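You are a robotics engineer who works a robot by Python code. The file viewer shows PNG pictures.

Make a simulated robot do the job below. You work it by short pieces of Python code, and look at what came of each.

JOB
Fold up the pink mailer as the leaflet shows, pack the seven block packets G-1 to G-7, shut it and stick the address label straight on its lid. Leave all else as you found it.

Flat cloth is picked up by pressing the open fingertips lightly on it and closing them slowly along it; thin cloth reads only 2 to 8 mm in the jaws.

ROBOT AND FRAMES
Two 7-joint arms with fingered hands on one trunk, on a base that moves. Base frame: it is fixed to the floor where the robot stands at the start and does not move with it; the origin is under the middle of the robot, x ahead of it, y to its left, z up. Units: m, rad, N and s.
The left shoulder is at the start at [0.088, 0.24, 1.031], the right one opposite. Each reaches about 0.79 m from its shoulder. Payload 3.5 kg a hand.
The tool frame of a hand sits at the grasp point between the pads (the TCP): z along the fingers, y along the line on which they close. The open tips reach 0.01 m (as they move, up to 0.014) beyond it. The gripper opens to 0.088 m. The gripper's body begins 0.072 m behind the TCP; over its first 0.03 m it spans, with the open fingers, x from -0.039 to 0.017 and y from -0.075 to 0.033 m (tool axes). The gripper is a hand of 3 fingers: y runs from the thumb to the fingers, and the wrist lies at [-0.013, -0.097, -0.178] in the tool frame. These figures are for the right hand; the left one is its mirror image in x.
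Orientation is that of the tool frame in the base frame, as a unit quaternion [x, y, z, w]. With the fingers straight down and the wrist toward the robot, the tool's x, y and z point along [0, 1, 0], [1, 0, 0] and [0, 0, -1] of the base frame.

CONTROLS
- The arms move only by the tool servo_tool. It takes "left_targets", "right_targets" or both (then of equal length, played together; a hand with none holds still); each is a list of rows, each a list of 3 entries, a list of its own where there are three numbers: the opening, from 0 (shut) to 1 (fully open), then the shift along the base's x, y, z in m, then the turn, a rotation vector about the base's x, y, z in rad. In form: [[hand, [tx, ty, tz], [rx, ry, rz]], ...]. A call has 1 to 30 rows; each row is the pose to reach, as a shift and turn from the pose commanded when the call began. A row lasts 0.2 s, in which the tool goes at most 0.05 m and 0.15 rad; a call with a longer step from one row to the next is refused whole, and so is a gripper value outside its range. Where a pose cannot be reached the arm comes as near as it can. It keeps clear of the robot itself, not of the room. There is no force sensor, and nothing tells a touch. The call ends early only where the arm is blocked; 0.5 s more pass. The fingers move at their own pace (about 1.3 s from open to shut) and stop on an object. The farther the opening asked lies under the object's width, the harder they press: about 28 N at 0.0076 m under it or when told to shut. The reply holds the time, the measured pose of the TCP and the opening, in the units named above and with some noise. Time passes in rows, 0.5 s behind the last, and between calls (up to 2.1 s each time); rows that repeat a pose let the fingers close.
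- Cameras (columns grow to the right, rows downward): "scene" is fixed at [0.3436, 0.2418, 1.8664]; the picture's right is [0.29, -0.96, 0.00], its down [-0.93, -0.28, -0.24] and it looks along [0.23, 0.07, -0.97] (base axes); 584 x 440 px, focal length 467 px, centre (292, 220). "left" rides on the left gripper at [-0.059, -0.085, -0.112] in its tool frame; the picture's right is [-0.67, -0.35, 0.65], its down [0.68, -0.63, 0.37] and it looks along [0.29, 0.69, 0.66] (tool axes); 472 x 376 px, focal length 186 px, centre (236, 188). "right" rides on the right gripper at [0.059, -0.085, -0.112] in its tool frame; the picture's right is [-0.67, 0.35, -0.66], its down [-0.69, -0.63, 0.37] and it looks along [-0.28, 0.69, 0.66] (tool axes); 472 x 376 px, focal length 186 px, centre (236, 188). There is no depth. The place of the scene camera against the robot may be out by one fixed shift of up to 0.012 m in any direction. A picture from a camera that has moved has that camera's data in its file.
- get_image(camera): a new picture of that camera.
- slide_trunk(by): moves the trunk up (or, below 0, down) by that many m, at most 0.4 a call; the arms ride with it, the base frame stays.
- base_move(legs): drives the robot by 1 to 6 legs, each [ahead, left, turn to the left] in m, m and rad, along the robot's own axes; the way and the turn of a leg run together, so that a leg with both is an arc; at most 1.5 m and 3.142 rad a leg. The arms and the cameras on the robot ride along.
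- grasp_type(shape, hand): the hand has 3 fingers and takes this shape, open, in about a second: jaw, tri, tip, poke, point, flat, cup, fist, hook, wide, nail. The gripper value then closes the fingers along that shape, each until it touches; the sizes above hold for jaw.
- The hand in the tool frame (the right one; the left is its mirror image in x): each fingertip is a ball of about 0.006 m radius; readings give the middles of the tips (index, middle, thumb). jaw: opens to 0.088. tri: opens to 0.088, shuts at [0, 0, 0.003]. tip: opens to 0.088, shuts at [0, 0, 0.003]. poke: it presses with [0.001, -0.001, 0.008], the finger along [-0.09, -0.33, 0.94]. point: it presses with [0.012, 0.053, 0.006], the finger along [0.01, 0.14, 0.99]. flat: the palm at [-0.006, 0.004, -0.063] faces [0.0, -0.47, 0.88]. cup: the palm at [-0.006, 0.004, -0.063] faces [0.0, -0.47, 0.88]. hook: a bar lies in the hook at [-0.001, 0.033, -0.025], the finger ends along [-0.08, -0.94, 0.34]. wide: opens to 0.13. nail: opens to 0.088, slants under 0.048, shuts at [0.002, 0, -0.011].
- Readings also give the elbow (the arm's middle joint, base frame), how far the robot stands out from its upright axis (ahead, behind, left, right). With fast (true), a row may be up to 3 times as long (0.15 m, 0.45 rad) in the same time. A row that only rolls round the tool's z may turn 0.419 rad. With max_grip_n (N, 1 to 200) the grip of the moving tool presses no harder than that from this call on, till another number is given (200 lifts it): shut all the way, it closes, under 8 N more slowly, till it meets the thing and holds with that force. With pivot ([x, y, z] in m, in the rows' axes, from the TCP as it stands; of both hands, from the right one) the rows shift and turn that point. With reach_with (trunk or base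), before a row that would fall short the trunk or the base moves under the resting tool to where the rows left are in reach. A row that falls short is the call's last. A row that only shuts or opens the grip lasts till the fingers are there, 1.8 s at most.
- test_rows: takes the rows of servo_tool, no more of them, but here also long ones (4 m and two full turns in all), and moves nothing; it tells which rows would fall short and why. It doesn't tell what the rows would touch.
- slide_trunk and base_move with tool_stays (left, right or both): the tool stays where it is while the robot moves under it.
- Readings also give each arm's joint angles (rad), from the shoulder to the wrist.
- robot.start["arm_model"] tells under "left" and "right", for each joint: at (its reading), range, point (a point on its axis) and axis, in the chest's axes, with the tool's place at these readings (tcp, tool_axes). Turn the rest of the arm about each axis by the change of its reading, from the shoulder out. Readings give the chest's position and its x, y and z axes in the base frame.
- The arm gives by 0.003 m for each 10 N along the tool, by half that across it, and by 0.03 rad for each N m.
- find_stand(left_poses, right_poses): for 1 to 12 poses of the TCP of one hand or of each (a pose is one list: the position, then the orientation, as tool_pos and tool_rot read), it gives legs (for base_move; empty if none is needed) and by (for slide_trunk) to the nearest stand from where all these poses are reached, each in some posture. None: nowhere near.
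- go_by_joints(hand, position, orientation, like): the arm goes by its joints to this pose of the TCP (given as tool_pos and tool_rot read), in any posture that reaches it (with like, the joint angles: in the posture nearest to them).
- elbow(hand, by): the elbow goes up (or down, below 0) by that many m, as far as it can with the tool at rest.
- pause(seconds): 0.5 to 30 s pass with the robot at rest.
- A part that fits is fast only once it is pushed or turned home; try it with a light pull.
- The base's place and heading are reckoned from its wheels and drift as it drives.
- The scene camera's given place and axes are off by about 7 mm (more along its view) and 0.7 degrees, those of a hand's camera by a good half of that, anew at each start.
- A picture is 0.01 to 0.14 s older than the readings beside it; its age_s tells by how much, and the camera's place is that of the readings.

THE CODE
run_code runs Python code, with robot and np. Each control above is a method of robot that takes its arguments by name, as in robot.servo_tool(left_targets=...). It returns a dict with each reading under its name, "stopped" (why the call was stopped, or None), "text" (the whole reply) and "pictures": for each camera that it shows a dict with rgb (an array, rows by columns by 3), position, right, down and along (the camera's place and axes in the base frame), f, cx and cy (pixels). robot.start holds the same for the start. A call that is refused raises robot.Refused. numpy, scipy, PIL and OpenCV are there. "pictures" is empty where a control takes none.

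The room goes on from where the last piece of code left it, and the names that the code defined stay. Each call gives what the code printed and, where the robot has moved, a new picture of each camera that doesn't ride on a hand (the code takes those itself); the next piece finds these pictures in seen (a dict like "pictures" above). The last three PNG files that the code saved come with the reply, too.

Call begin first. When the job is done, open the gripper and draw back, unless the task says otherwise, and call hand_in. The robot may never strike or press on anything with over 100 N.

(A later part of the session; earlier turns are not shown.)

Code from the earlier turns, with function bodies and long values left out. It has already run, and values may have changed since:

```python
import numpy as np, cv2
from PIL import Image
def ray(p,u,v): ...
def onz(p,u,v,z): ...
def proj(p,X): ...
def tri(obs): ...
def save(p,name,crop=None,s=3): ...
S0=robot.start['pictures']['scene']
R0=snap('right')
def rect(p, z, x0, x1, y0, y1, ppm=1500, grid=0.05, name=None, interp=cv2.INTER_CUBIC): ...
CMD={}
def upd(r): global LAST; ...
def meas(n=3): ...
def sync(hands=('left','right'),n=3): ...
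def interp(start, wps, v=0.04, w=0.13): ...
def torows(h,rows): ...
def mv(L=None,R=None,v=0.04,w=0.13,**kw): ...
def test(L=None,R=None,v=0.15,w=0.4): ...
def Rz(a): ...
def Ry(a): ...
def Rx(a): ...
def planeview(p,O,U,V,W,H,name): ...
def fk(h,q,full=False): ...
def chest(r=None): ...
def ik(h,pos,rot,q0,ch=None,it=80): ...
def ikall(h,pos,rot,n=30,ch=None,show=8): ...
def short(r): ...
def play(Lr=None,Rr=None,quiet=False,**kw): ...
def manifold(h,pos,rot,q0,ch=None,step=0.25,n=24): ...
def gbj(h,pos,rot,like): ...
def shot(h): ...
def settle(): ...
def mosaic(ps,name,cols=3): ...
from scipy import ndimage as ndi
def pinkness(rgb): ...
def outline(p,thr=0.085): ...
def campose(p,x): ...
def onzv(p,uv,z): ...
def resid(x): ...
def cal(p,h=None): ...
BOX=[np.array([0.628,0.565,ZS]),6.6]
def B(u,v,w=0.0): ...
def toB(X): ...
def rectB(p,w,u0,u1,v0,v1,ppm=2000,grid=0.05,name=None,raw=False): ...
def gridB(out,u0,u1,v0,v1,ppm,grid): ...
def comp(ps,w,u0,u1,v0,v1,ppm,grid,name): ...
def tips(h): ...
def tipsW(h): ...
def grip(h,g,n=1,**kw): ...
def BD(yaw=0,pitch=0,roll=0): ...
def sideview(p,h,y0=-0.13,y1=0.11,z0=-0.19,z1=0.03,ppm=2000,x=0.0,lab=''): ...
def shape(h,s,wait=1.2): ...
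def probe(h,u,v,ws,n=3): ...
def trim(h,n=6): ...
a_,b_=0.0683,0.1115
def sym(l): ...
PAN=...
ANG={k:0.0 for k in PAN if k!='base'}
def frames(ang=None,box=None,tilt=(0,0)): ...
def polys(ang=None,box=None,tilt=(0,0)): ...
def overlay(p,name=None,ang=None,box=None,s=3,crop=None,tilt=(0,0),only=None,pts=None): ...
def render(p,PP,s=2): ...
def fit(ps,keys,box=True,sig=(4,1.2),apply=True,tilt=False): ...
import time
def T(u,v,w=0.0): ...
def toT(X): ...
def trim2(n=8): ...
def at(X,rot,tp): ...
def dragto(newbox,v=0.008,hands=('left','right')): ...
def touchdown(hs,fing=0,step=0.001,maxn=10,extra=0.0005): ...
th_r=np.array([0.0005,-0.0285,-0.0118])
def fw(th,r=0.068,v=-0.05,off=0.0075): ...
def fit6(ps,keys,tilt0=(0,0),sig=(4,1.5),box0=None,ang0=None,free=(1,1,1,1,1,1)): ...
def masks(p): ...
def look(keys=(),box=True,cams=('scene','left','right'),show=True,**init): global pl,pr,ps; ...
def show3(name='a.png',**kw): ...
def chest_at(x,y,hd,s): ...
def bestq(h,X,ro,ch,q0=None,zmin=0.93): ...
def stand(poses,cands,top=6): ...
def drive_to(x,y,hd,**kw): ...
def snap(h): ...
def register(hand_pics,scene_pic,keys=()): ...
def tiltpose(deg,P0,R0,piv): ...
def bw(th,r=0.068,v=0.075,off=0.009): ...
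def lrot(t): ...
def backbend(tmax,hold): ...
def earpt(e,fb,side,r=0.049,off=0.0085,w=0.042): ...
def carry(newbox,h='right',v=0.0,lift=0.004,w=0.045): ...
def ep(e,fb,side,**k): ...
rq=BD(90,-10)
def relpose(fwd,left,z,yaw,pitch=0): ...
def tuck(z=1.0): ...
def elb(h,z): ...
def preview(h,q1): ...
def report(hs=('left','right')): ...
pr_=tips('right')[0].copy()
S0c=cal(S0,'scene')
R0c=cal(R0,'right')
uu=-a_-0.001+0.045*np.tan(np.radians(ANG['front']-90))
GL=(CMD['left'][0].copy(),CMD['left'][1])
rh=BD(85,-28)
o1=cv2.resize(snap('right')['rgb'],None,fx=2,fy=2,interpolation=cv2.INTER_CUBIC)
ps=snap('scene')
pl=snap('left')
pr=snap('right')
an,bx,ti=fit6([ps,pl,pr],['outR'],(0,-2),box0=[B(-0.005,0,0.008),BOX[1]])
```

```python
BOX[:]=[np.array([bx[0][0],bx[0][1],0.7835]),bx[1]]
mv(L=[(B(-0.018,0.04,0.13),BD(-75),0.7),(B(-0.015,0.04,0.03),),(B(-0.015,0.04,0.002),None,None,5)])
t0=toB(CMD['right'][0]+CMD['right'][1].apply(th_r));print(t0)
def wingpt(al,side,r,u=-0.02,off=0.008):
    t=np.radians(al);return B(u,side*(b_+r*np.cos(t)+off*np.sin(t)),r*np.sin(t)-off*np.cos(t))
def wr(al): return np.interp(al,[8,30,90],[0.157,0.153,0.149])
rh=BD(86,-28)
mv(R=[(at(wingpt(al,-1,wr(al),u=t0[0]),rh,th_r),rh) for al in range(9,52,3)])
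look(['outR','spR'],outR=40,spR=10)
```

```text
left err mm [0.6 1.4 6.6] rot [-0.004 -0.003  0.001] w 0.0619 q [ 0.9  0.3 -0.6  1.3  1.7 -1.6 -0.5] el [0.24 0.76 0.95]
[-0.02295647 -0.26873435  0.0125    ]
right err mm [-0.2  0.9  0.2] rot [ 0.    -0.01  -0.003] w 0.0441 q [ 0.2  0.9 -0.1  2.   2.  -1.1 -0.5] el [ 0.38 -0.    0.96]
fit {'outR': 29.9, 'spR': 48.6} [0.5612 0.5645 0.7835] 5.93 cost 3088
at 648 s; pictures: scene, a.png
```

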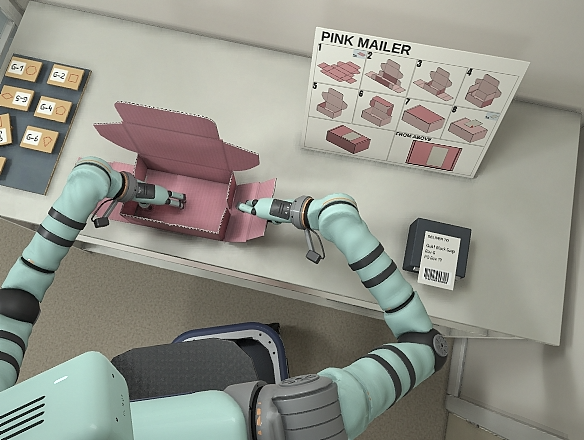

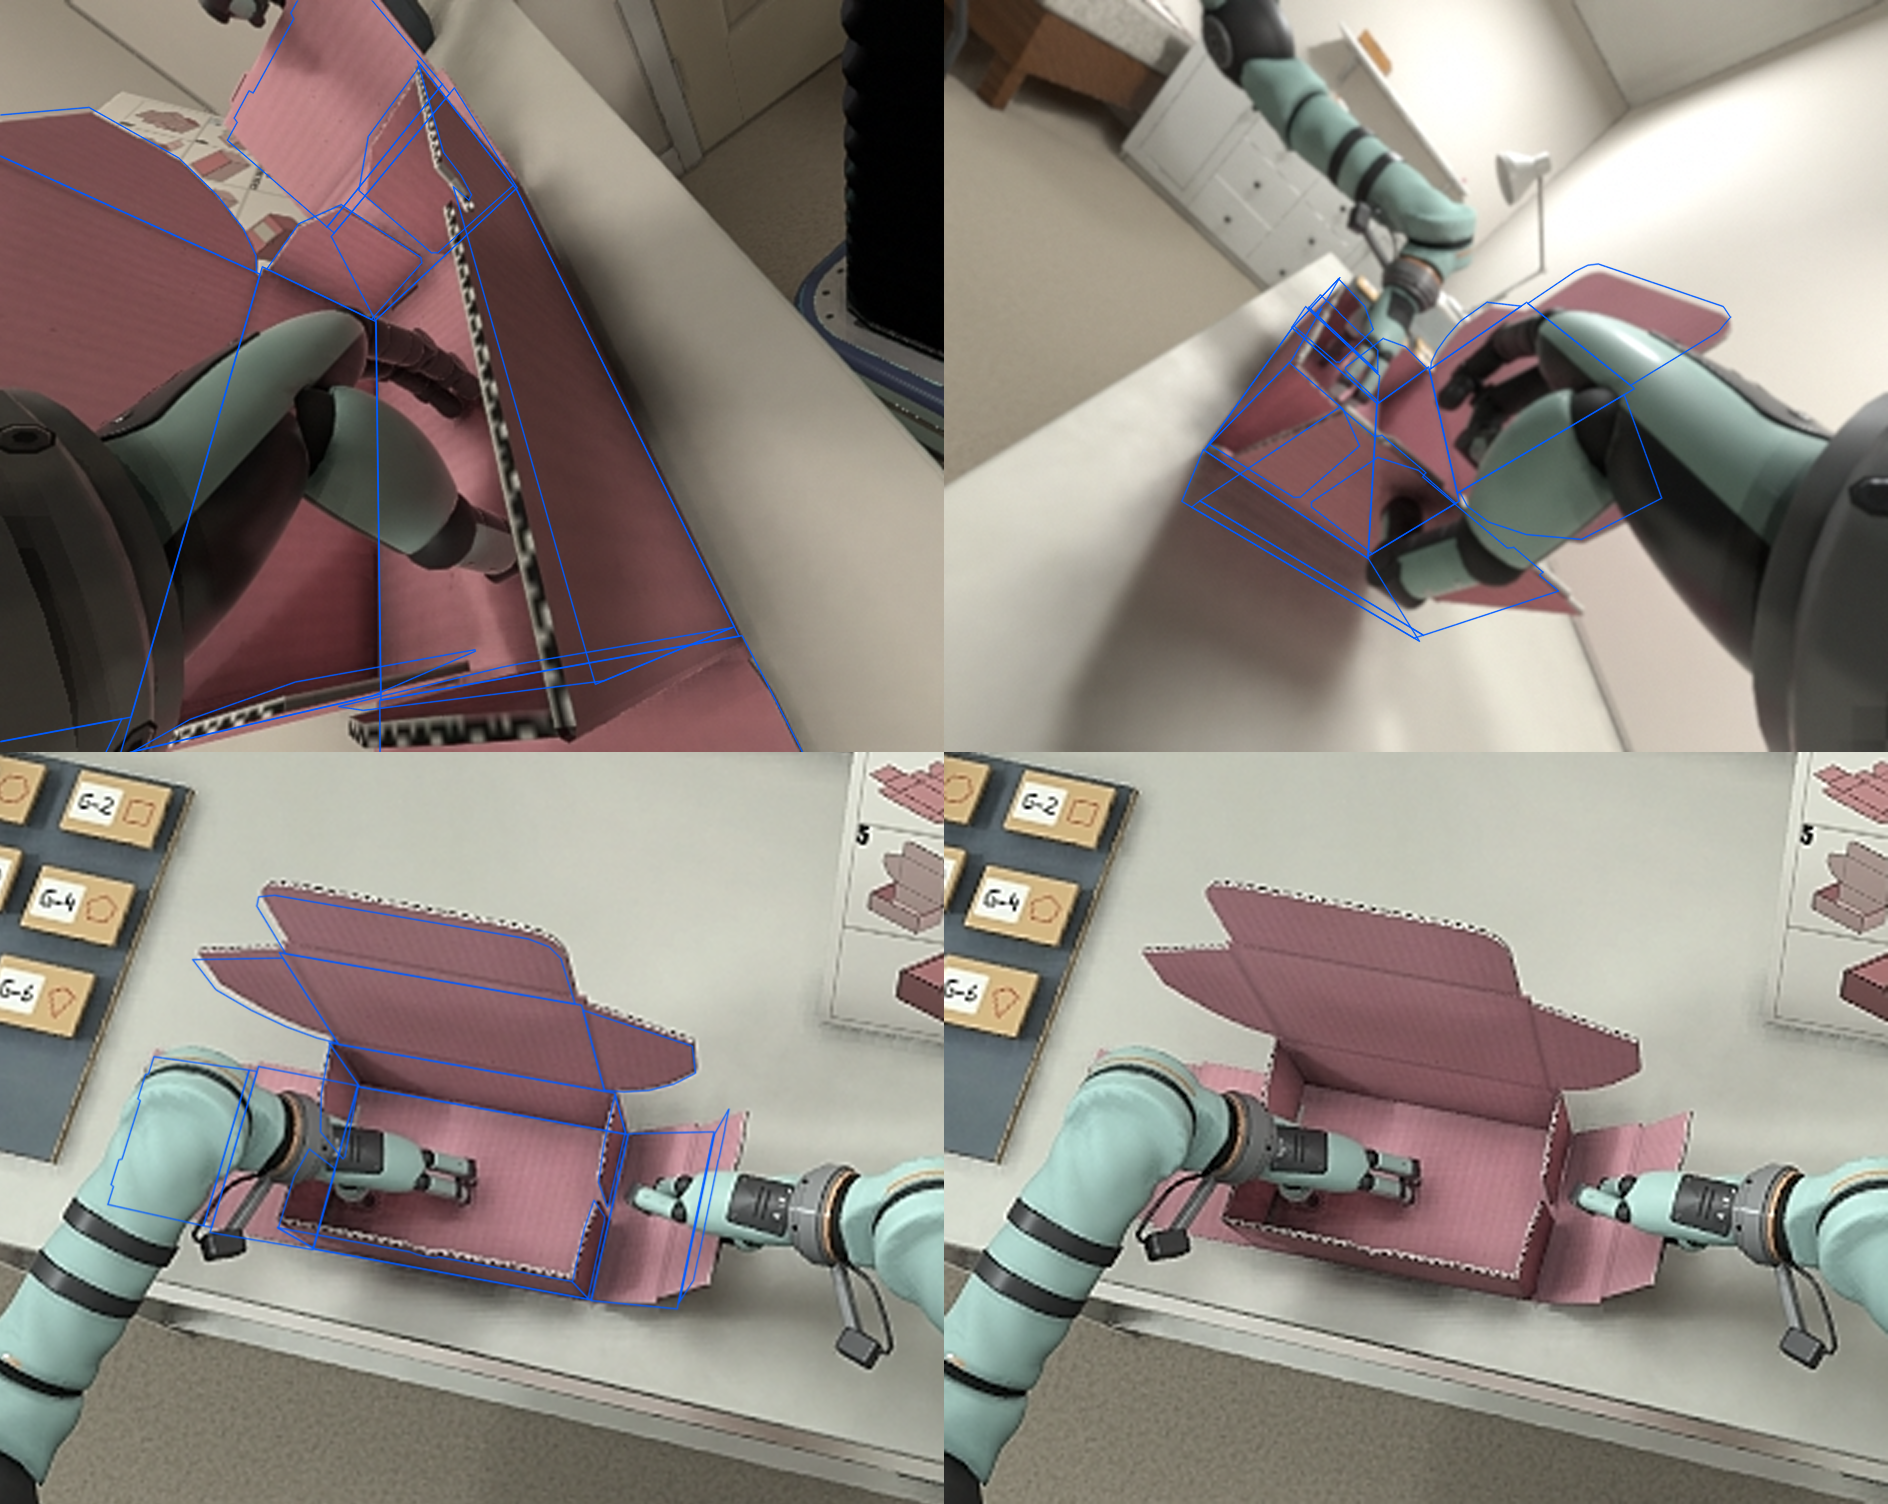

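```python
def vis_samples(p,ang,box,tilt=(0,0),ds=0.004):
    F=frames(ang,box,tilt);out=[]
    o=np.array(p['position'])
    for k in PAN:
        poly=np.array(PAN[k][3]);L=[];Dn=[]
        for i in range(len(poly)):
            A,Bq=poly[i],poly[(i+1)%len(poly)];l=np.linalg.norm(Bq-A)
            if l<0.008: continue
            n=int(l/ds);t=(np.arange(n)+.5)/n;L.append(A+t[:,None]*(Bq-A));Dn.append(np.tile((Bq-A)/l,(n,1)))
        if not L: continue
        L=np.vstack(L);Dn=np.vstack(Dn);X=F[k][0]+L@F[k][1][:,:2].T;ok=(X-o)@p['along']>0.03
        for k2 in PAN:
            if k2==k: continue
            P,M=F[k2];nrm=M[:,2];den=(X-o)@nrm;t=((P-o)@nrm)/np.where(abs(den)<1e-9,1e-9,den)
            Hh=o+t[:,None]*(X-o);cand=(t>0)&((1-t)*np.linalg.norm(X-o,axis=1)>0.004)&ok
            if cand.any():
                l2=((Hh[cand]-P)@M[:,:2]);cont=(np.array(PAN[k2][3])*1000).astype(np.float32)
                ins=np.array([cv2.pointPolygonTest(cont,(float(a*1000),float(b*1000)),False)>0 for a,b in l2])
                idx=np.where(cand)[0];ok[idx[ins]]=False
        out.append((k,L[ok],Dn[ok]))
    return out
def gradim(p):
    a=np.log(p['rgb'].astype(np.float32)+15);a=cv2.GaussianBlur(a,(0,0),0.8)
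    return cv2.Sobel(a,cv2.CV_32F,1,0,ksize=3)/8,cv2.Sobel(a,cv2.CV_32F,0,1,ksize=3)/8
def escore(p,G,ok,S,ang,box):
    F=frames(ang,box);X=np.vstack([F[k][0]+L@F[k][1][:,:2].T for k,L,Dn in S]);Dd=np.vstack([Dn@F[k][1][:,:2].T for k,L,Dn in S])
    uv=proj(p,X);t=proj(p,X+Dd*0.002)-uv;ln=np.linalg.norm(t,axis=1)+1e-9;t/=ln[:,None]
    H,W=ok.shape;ins=(uv[:,0]>2)&(uv[:,0]<W-2)&(uv[:,1]>2)&(uv[:,1]<H-2)
    uv=uv[ins];t=t[ins];m=ok[uv[:,1].astype(int),uv[:,0].astype(int)]
    u=(uv[:,0:1]-.5).astype(np.float32);v=(uv[:,1:2]-.5).astype(np.float32)
    gx=cv2.remap(G[0],u,v,cv2.INTER_LINEAR)[:,0];gy=cv2.remap(G[1],u,v,cv2.INTER_LINEAR)[:,0]
    g=np.linalg.norm(-gx*t[:,1:2]+gy*t[:,0:1],axis=1)
    return np.sum(np.sqrt(np.minimum(g,0.25))*m*np.minimum(ln[ins],2.0)/2)
def handmask(p):
    a=p['rgb'].astype(float);k=pinkness(p['rgb'])
    rob=((k<-0.035)&(a[...,1]>a[...,0]+8))|((a.max(2)<85)&(k<0.11))
    rob=ndi.binary_dilation(ndi.binary_opening(ndi.binary_closing(rob,iterations=1),iterations=3),iterations=3);return ~rob
def efit(pics,keys,rng=10,box=False,passes=2):
    Gs=[gradim(p) for p in pics];oks=[handmask(p) for p in pics]
    for ps_ in range(passes):
        Ss=[vis_samples(p,ANG,BOX) for p in pics]
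        def sc(an,bx): return sum(escore(p,G,ok,S,an,bx) for p,G,ok,S in zip(pics,Gs,oks,Ss))
        for k in keys:
            ds=np.arange(-rng,rng+.1,0.5) if ps_==0 else np.arange(-3,3.1,.5)
            if isinstance(k,tuple): f=lambda d:{k[0]:ANG[k[0]]+d,k[1]:ANG[k[1]]-d*k[2]}
            else: f=lambda d:{k:ANG[k]+d}
            s=ndi.gaussian_filter1d([sc(f(d),BOX) for d in ds],1.5,mode='nearest');ANG.update(f(ds[np.argmax(s)]))
        if box:
            for i in range(3):
                ds=np.arange(-4,4.1,.5)
                f=lambda d:[BOX[0]+Rz(BOX[1]).apply(np.eye(3)[i])*d/1000,BOX[1]] if i<2 else [BOX[0],BOX[1]+d*.3]
                s=ndi.gaussian_filter1d([sc({},f(d)) for d in ds],1.5,mode='nearest');BOX[:]=f(ds[np.argmax(s)])
    print('efit',{k:round(float(ANG[k]),1) for kk in keys for k in (kk[:2] if isinstance(kk,tuple) else [kk])},np.round(BOX[0],4),round(BOX[1],2))
def elook(keys=(),box=False,show=True,rng=10,cams=('scene','left','right'),**init):
    global ps,pl,pr
    settle();ps=snap('scene');pl=snap('left');pr=snap('right');ANG.update(init);D={'scene':ps,'left':pl,'right':pr}
    efit([D[c] for c in cams],list(keys),rng,box)
    if show: show3()
ANG.update(outR=47,spR=8)
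t=time.time();efit([ps,pl,pr],['back','front',('outR','spR',2.0),'outR','spR','beR','feR','beL','feL'],box=True);print(time.time()-t);show3()
```

```text
efit {'back': 84.4, 'front': 90.0, 'outR': 44.0, 'spR': 17.0, 'beR': 89.0, 'feR': 87.8, 'beL': 91.0, 'feL': 92.5} [0.5608 0.5634 0.7835] 5.33
4.71207857131958
at 648 s; pictures: a.png
```

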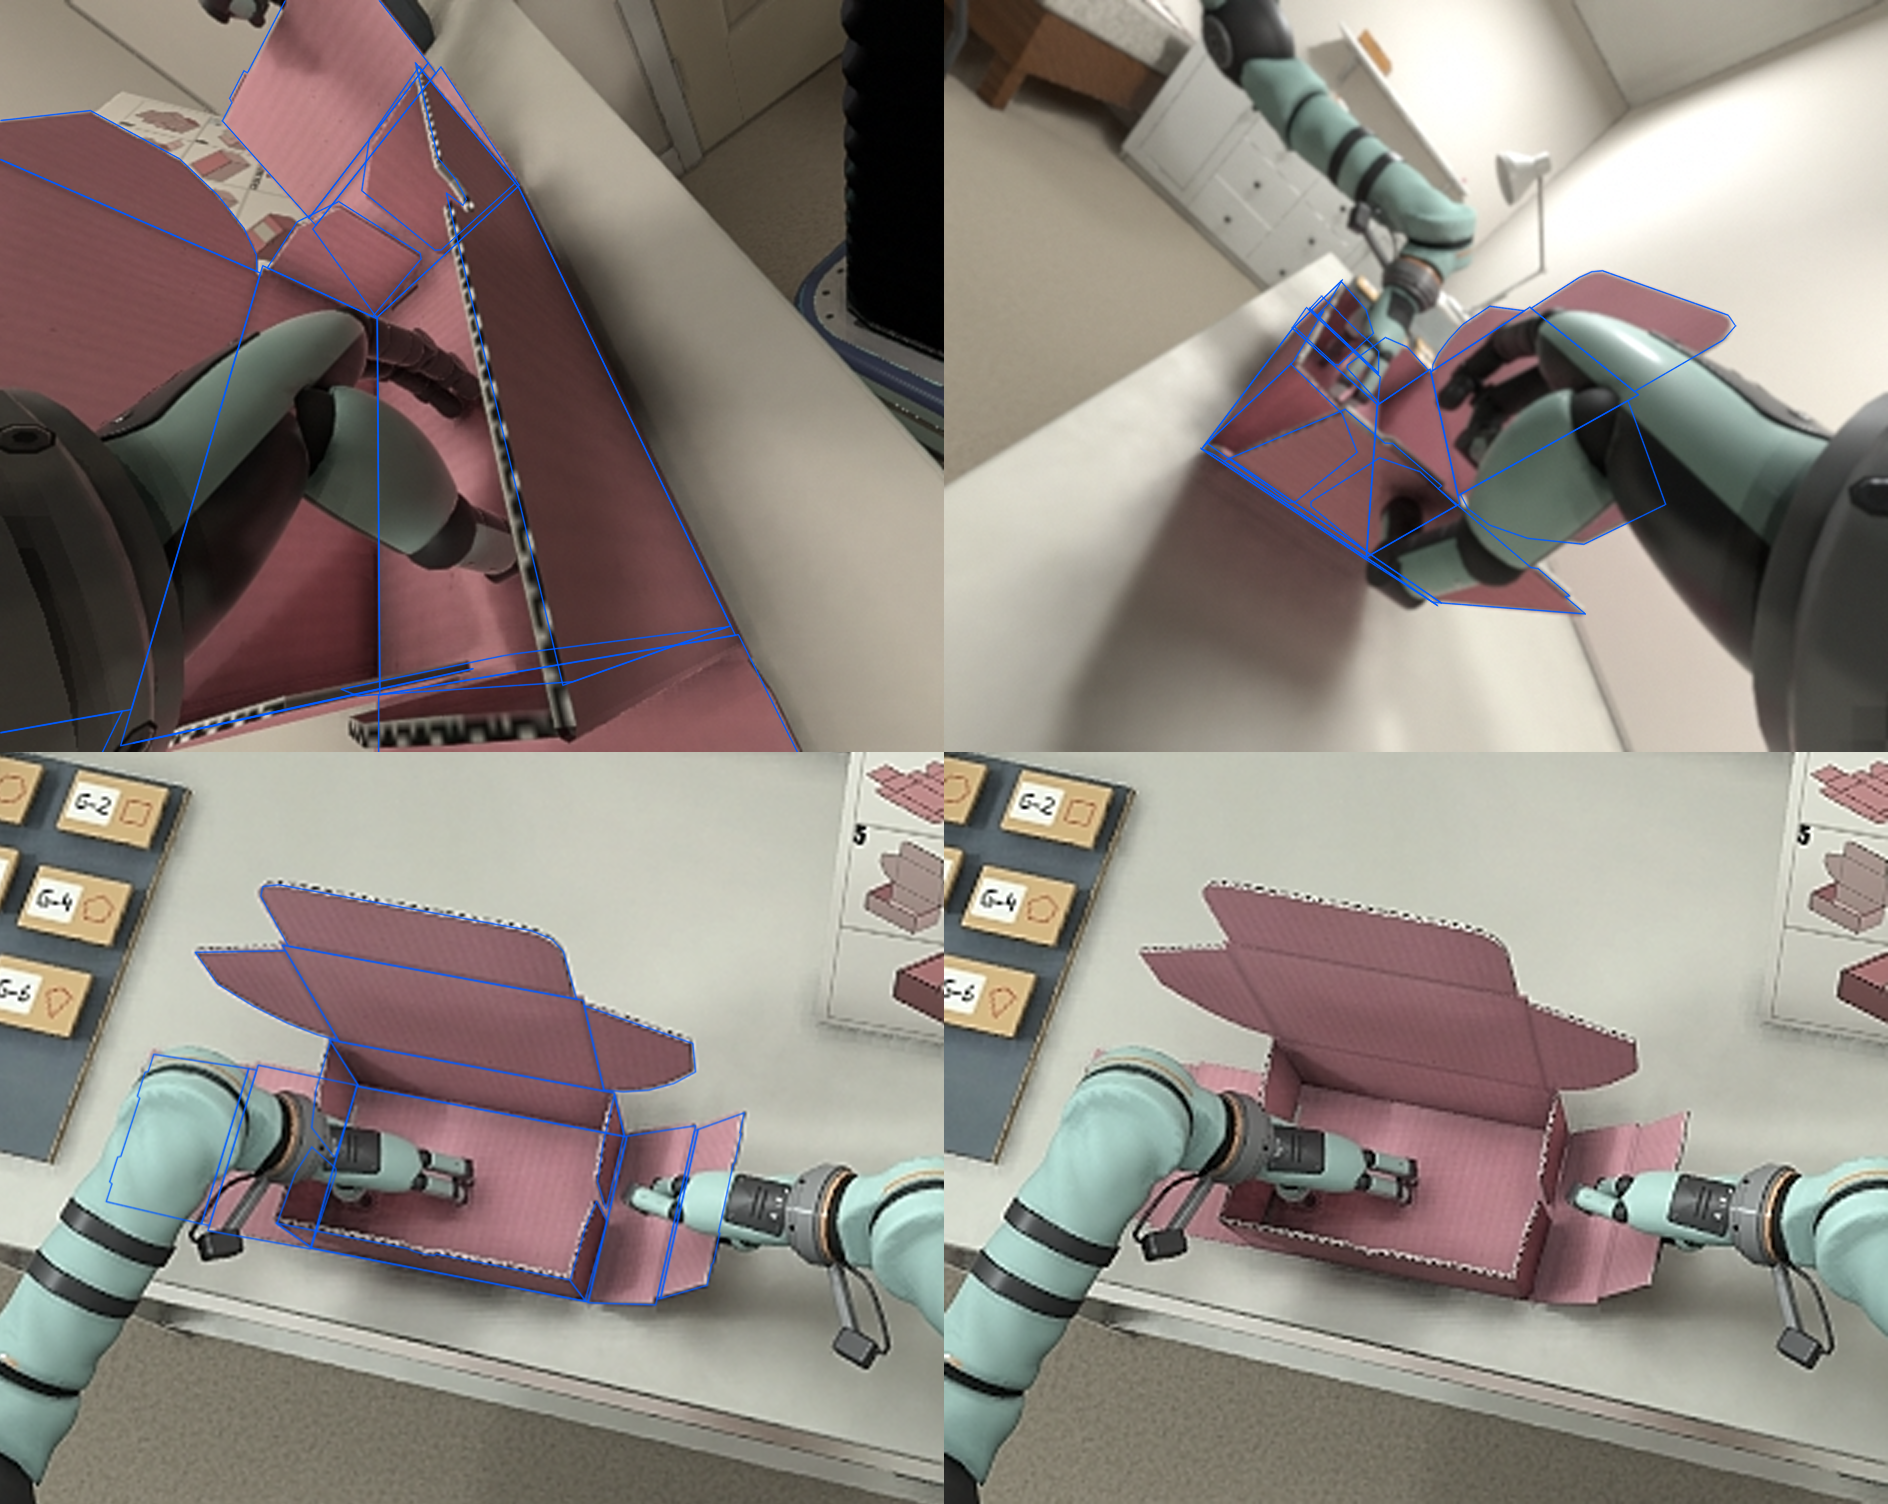

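```python
mv(R=[(at(wingpt(al,-1,wr(al),u=t0[0]),rh,th_r),rh) for al in range(54,91,3)])
elook([('outR','spR',2.0),'outR','spR','back','front'],outR=82,spR=17,show=False)
mv(R=[(at(wingpt(al,-1,0.148,u=t0[0]),rh,th_r),rh) for al in range(93,103,3)])
elook([('outR','spR',2.0),'outR','spR','back','front'],outR=89,spR=26,box=True)
```

```text
right err mm [0.9 1.  0.6] rot [-0.002 -0.008 -0.002] w 0.0445 q [ 0.5  0.8 -0.3  2.1  1.7 -1.  -0.2] el [0.44 0.06 0.96]
efit {'outR': 81.0, 'spR': 17.0, 'back': 84.4, 'front': 90.5} [0.5608 0.5634 0.7835] 5.33
right err mm [ 0.  -0.4  0.7] rot [ 0.    -0.007 -0.004] w 0.0439 q [ 0.6  0.7 -0.4  2.   1.6 -1.  -0.1] el [0.45 0.08 0.95]
efit {'outR': 90.0, 'spR': 24.0, 'back': 84.4, 'front': 90.0} [0.5609 0.5629 0.7835] 5.03
at 653 s; pictures: scene, a.png
```

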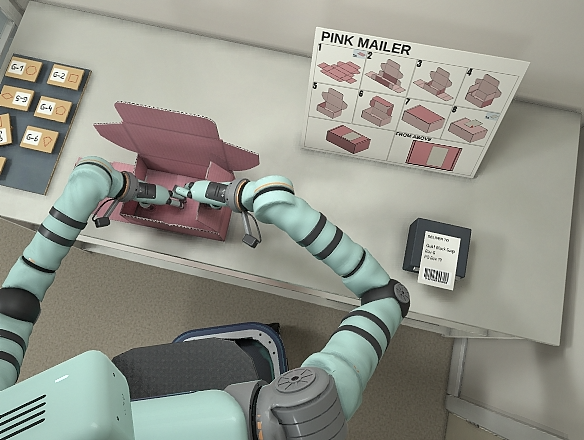

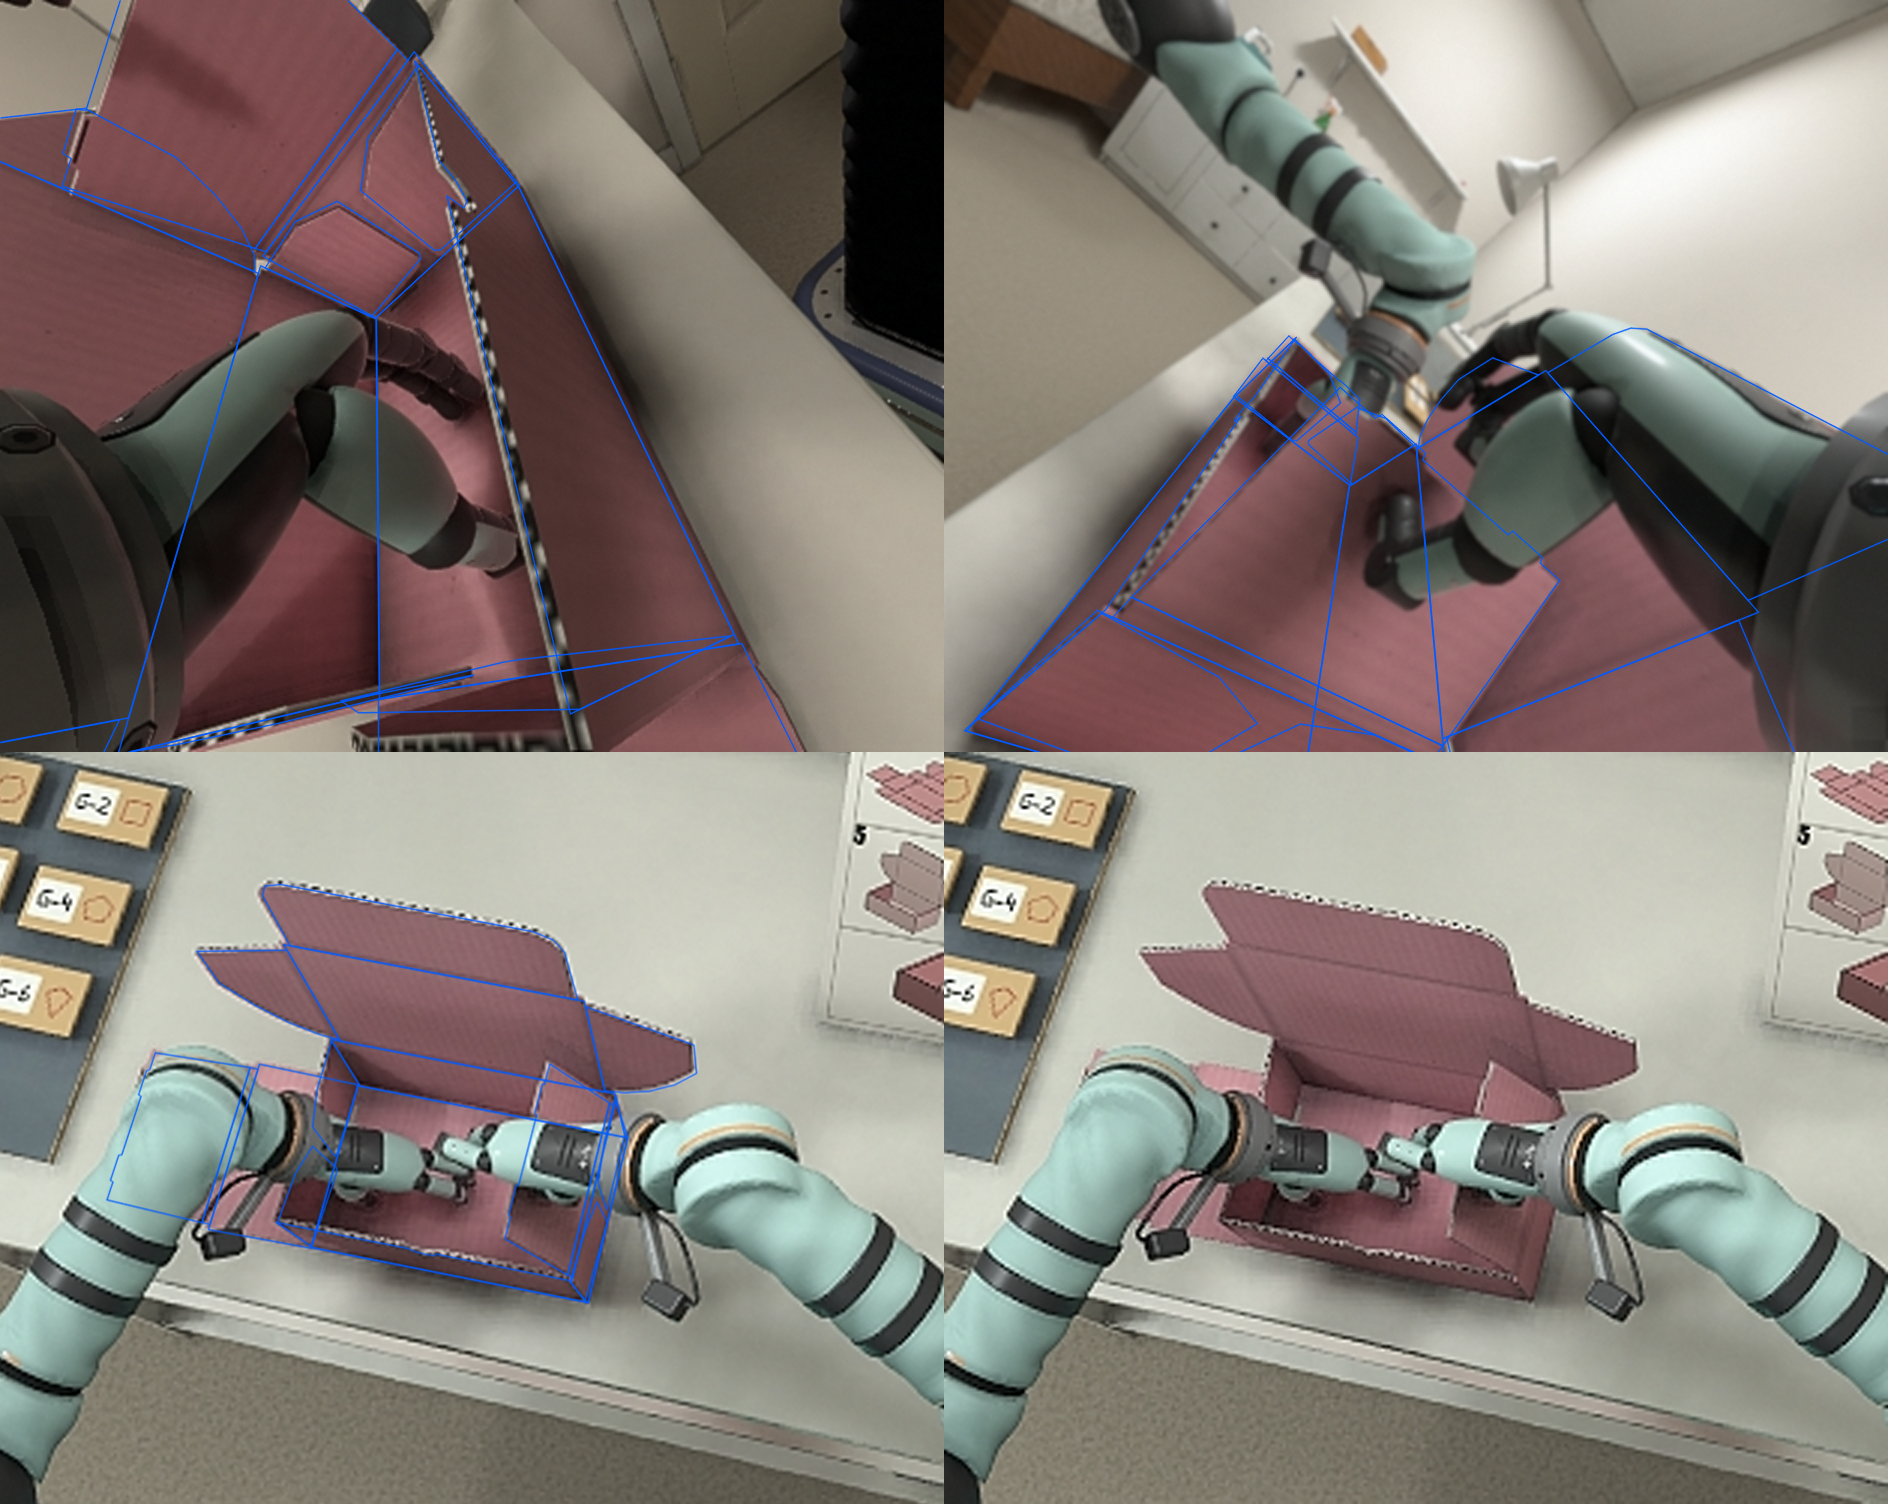

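```python
upd(robot.pause(seconds=25))
mv(R=[(at(wingpt(al,-1,0.149,u=t0[0]),rh,th_r),rh) for al in range(97,56,-5)]+[(at(wingpt(56,-1,0.165,u=t0[0]),rh,th_r),rh),(at(wingpt(55,-1,0.19,u=t0[0]),rh,th_r),rh),(at(B(-0.02,-0.30,0.17),rh,th_r),rh)])
shape('right','jaw');print(tips('right'))
elook([('outR','spR',2.0),'outR','spR','back','front'],outR=68,spR=5,box=True,rng=14)
```

```text
right err mm [-0.1  0.6 -0.5] rot [ 0.    -0.01  -0.003] w 0.0441 q [ 0.   1.1  0.2  2.   2.3 -1.2 -0.6] el [ 0.36 -0.05  1.01]
[[ 0.0048  0.0501  0.0018]
 [-0.0091  0.0499  0.0029]
 [-0.0003 -0.0494  0.0012]]
efit {'outR': 60.5, 'spR': 2.5, 'back': 84.4, 'front': 89.5} [0.5608 0.5634 0.7835] 5.03
at 685 s; pictures: scene, a.png
```

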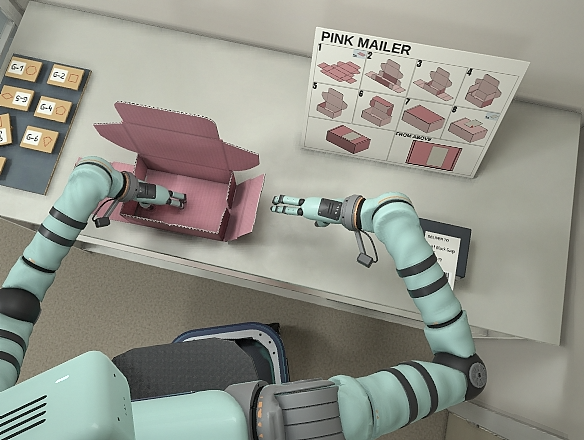

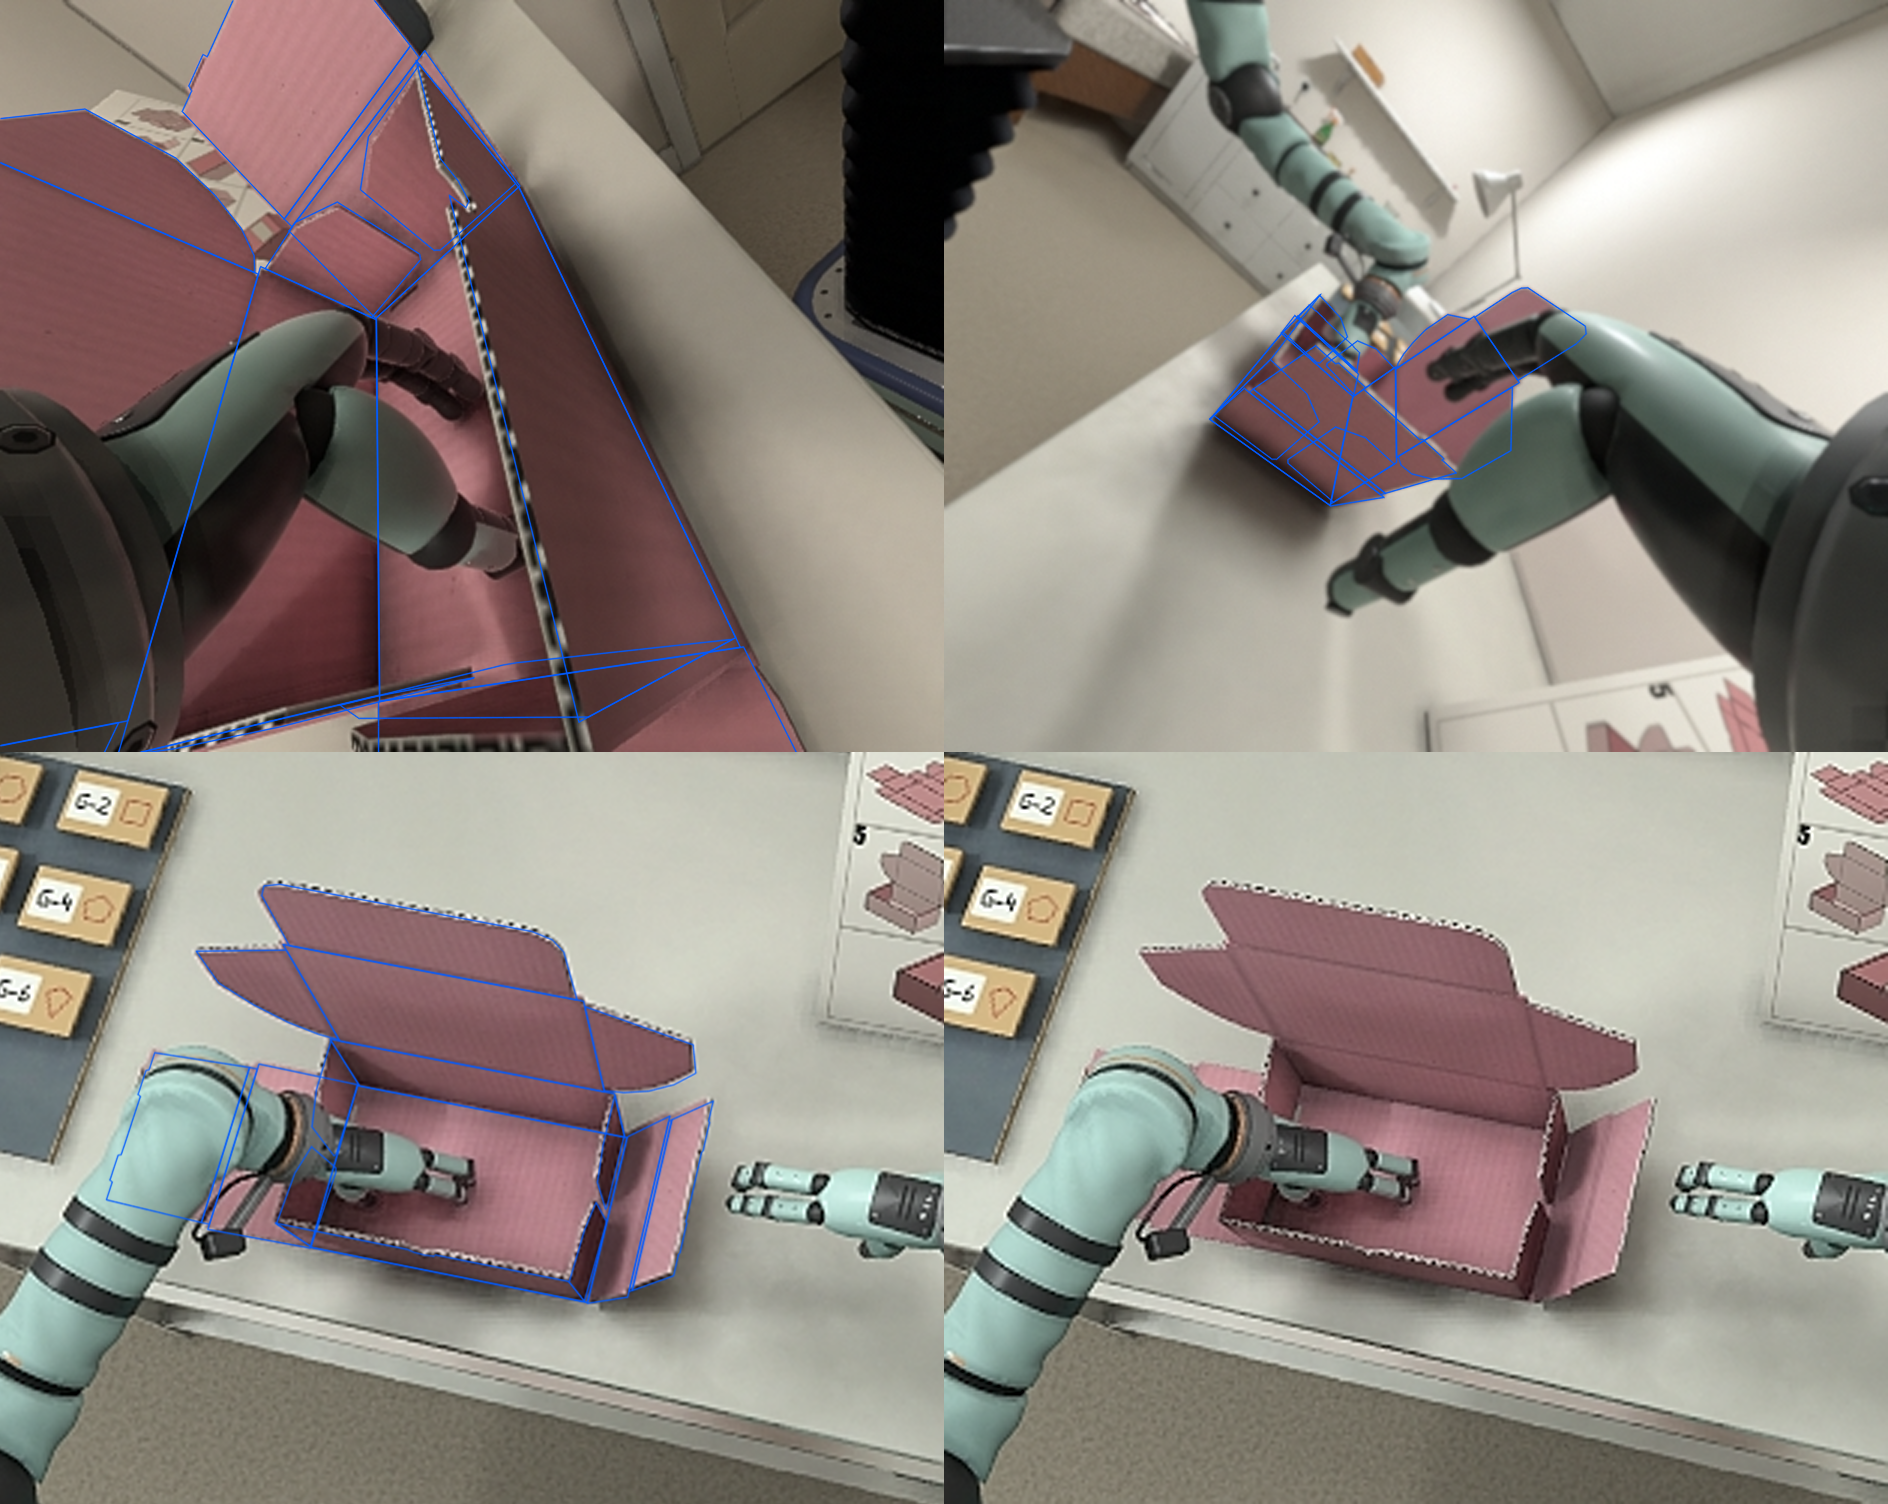

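```python
def fing(be,r=0.052,off=0.008):
    t=np.radians(be);H=np.array([b_-0.0066*np.sin(t/2),0.083+0.0066*np.cos(t/2)])
    return H+r*np.array([-np.sin(t),np.cos(t)])+off*np.array([np.cos(t),np.sin(t)])
def jawpose(F,pitch,g,side,u=-0.008):
    ro=BD(-side*88,pitch);tp=np.array([0,0.006+0.044*g,0.0025])
    return (at(B(u,side*F[0],F[1]),ro,tp),ro,float(g))
def rollpose(be,side,sT=0.1205):
    F=fing(be)
    if be<=45: return jawpose(F,-35,1.0,side)
    if be<90:
        F9=fing(90);d9=np.hypot(sT-F9[0],F9[1]-0.05);t=(be-45)/45
        return jawpose(F,-35,1+((d9/2-0.006)/0.044-1)*t,side)
    wt=np.interp(be,[90,135,180],[0.05,0.038,0.031]);d=np.hypot(sT-F[0],F[1]-wt)
    return jawpose(F,-np.degrees(np.arctan2(F[1]-wt,sT-F[0])),(d/2-0.006)/0.044,side)
def polarF(al,r=0.139,off=0.009):
    t=np.radians(al);return np.array([b_+r*np.cos(t)+off*np.sin(t),r*np.sin(t)-off*np.cos(t)])
for be in range(45,181,15): P,ro,g=rollpose(be,-1);print(be,np.round(toB(P),3),round(g,2))
mv(R=[jawpose(polarF(50,0.16)+[0.01,0.02],-42,1,-1),jawpose(polarF(55),-42,1,-1)],v=0.03)
mv(R=[jawpose(polarF(al),np.interp(al,[55,90],[-42,-35]),1,-1) for al in range(58,91,4)]+[rollpose(be,-1) for be in np.arange(5,46,5)])
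elook([('spR','inR',1.0),'outR','inR','back','front'],outR=90,spR=22,inR=22,show=False);o1=overlay(pl,s=2)
mv(R=[rollpose(be,-1)+(2,) for be in np.arange(52.5,91,7.5)])
elook([('spR','inR',1.0),'outR','inR','back','front'],outR=90,spR=45,inR=45);Image.fromarray(o1).save('b.png')
```

```text
45 [-0.009 -0.12   0.105] 1.0
60 [-0.009 -0.107  0.097] 0.92
75 [-0.009 -0.096  0.087] 0.85
90 [-0.009 -0.089  0.075] 0.77
105 [-0.009 -0.088  0.066] 0.72
120 [-0.009 -0.09   0.057] 0.64
135 [-0.009 -0.092  0.049] 0.54
150 [-0.009 -0.097  0.042] 0.42
165 [-0.009 -0.102  0.037] 0.28
180 [-0.008 -0.109  0.033] 0.13
right err mm [ 0.6 -0.7 -0.7] rot [ 0.002 -0.003 -0.005] w 0.0809 q [ 0.1  0.7  0.   1.8  2.4 -1.3 -1. ] el [0.34 0.01 0.92]
right err mm [-0.8 -1.4  1.6] rot [-0.001 -0.007 -0.003] w 0.0813 q [ 0.3  0.7 -0.2  1.9  1.9 -1.1 -0.6] el [0.4  0.05 0.92]
efit {'spR': 15.0, 'inR': 28.5, 'outR': 90.0, 'back': 84.4, 'front': 88.5} [0.5608 0.5634 0.7835] 5.03
right err mm [0.1 0.6 0.6] rot [ 0.002 -0.006 -0.   ] w 0.0681 q [ 0.3  0.6 -0.3  1.8  1.9 -1.  -0.7] el [0.39 0.08 0.91]
efit {'spR': 44.5, 'inR': 45.0, 'outR': 88.5, 'back': 84.4, 'front': 89.0} [0.5608 0.5634 0.7835] 5.03
at 699 s; pictures: scene, a.png, b.png
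```

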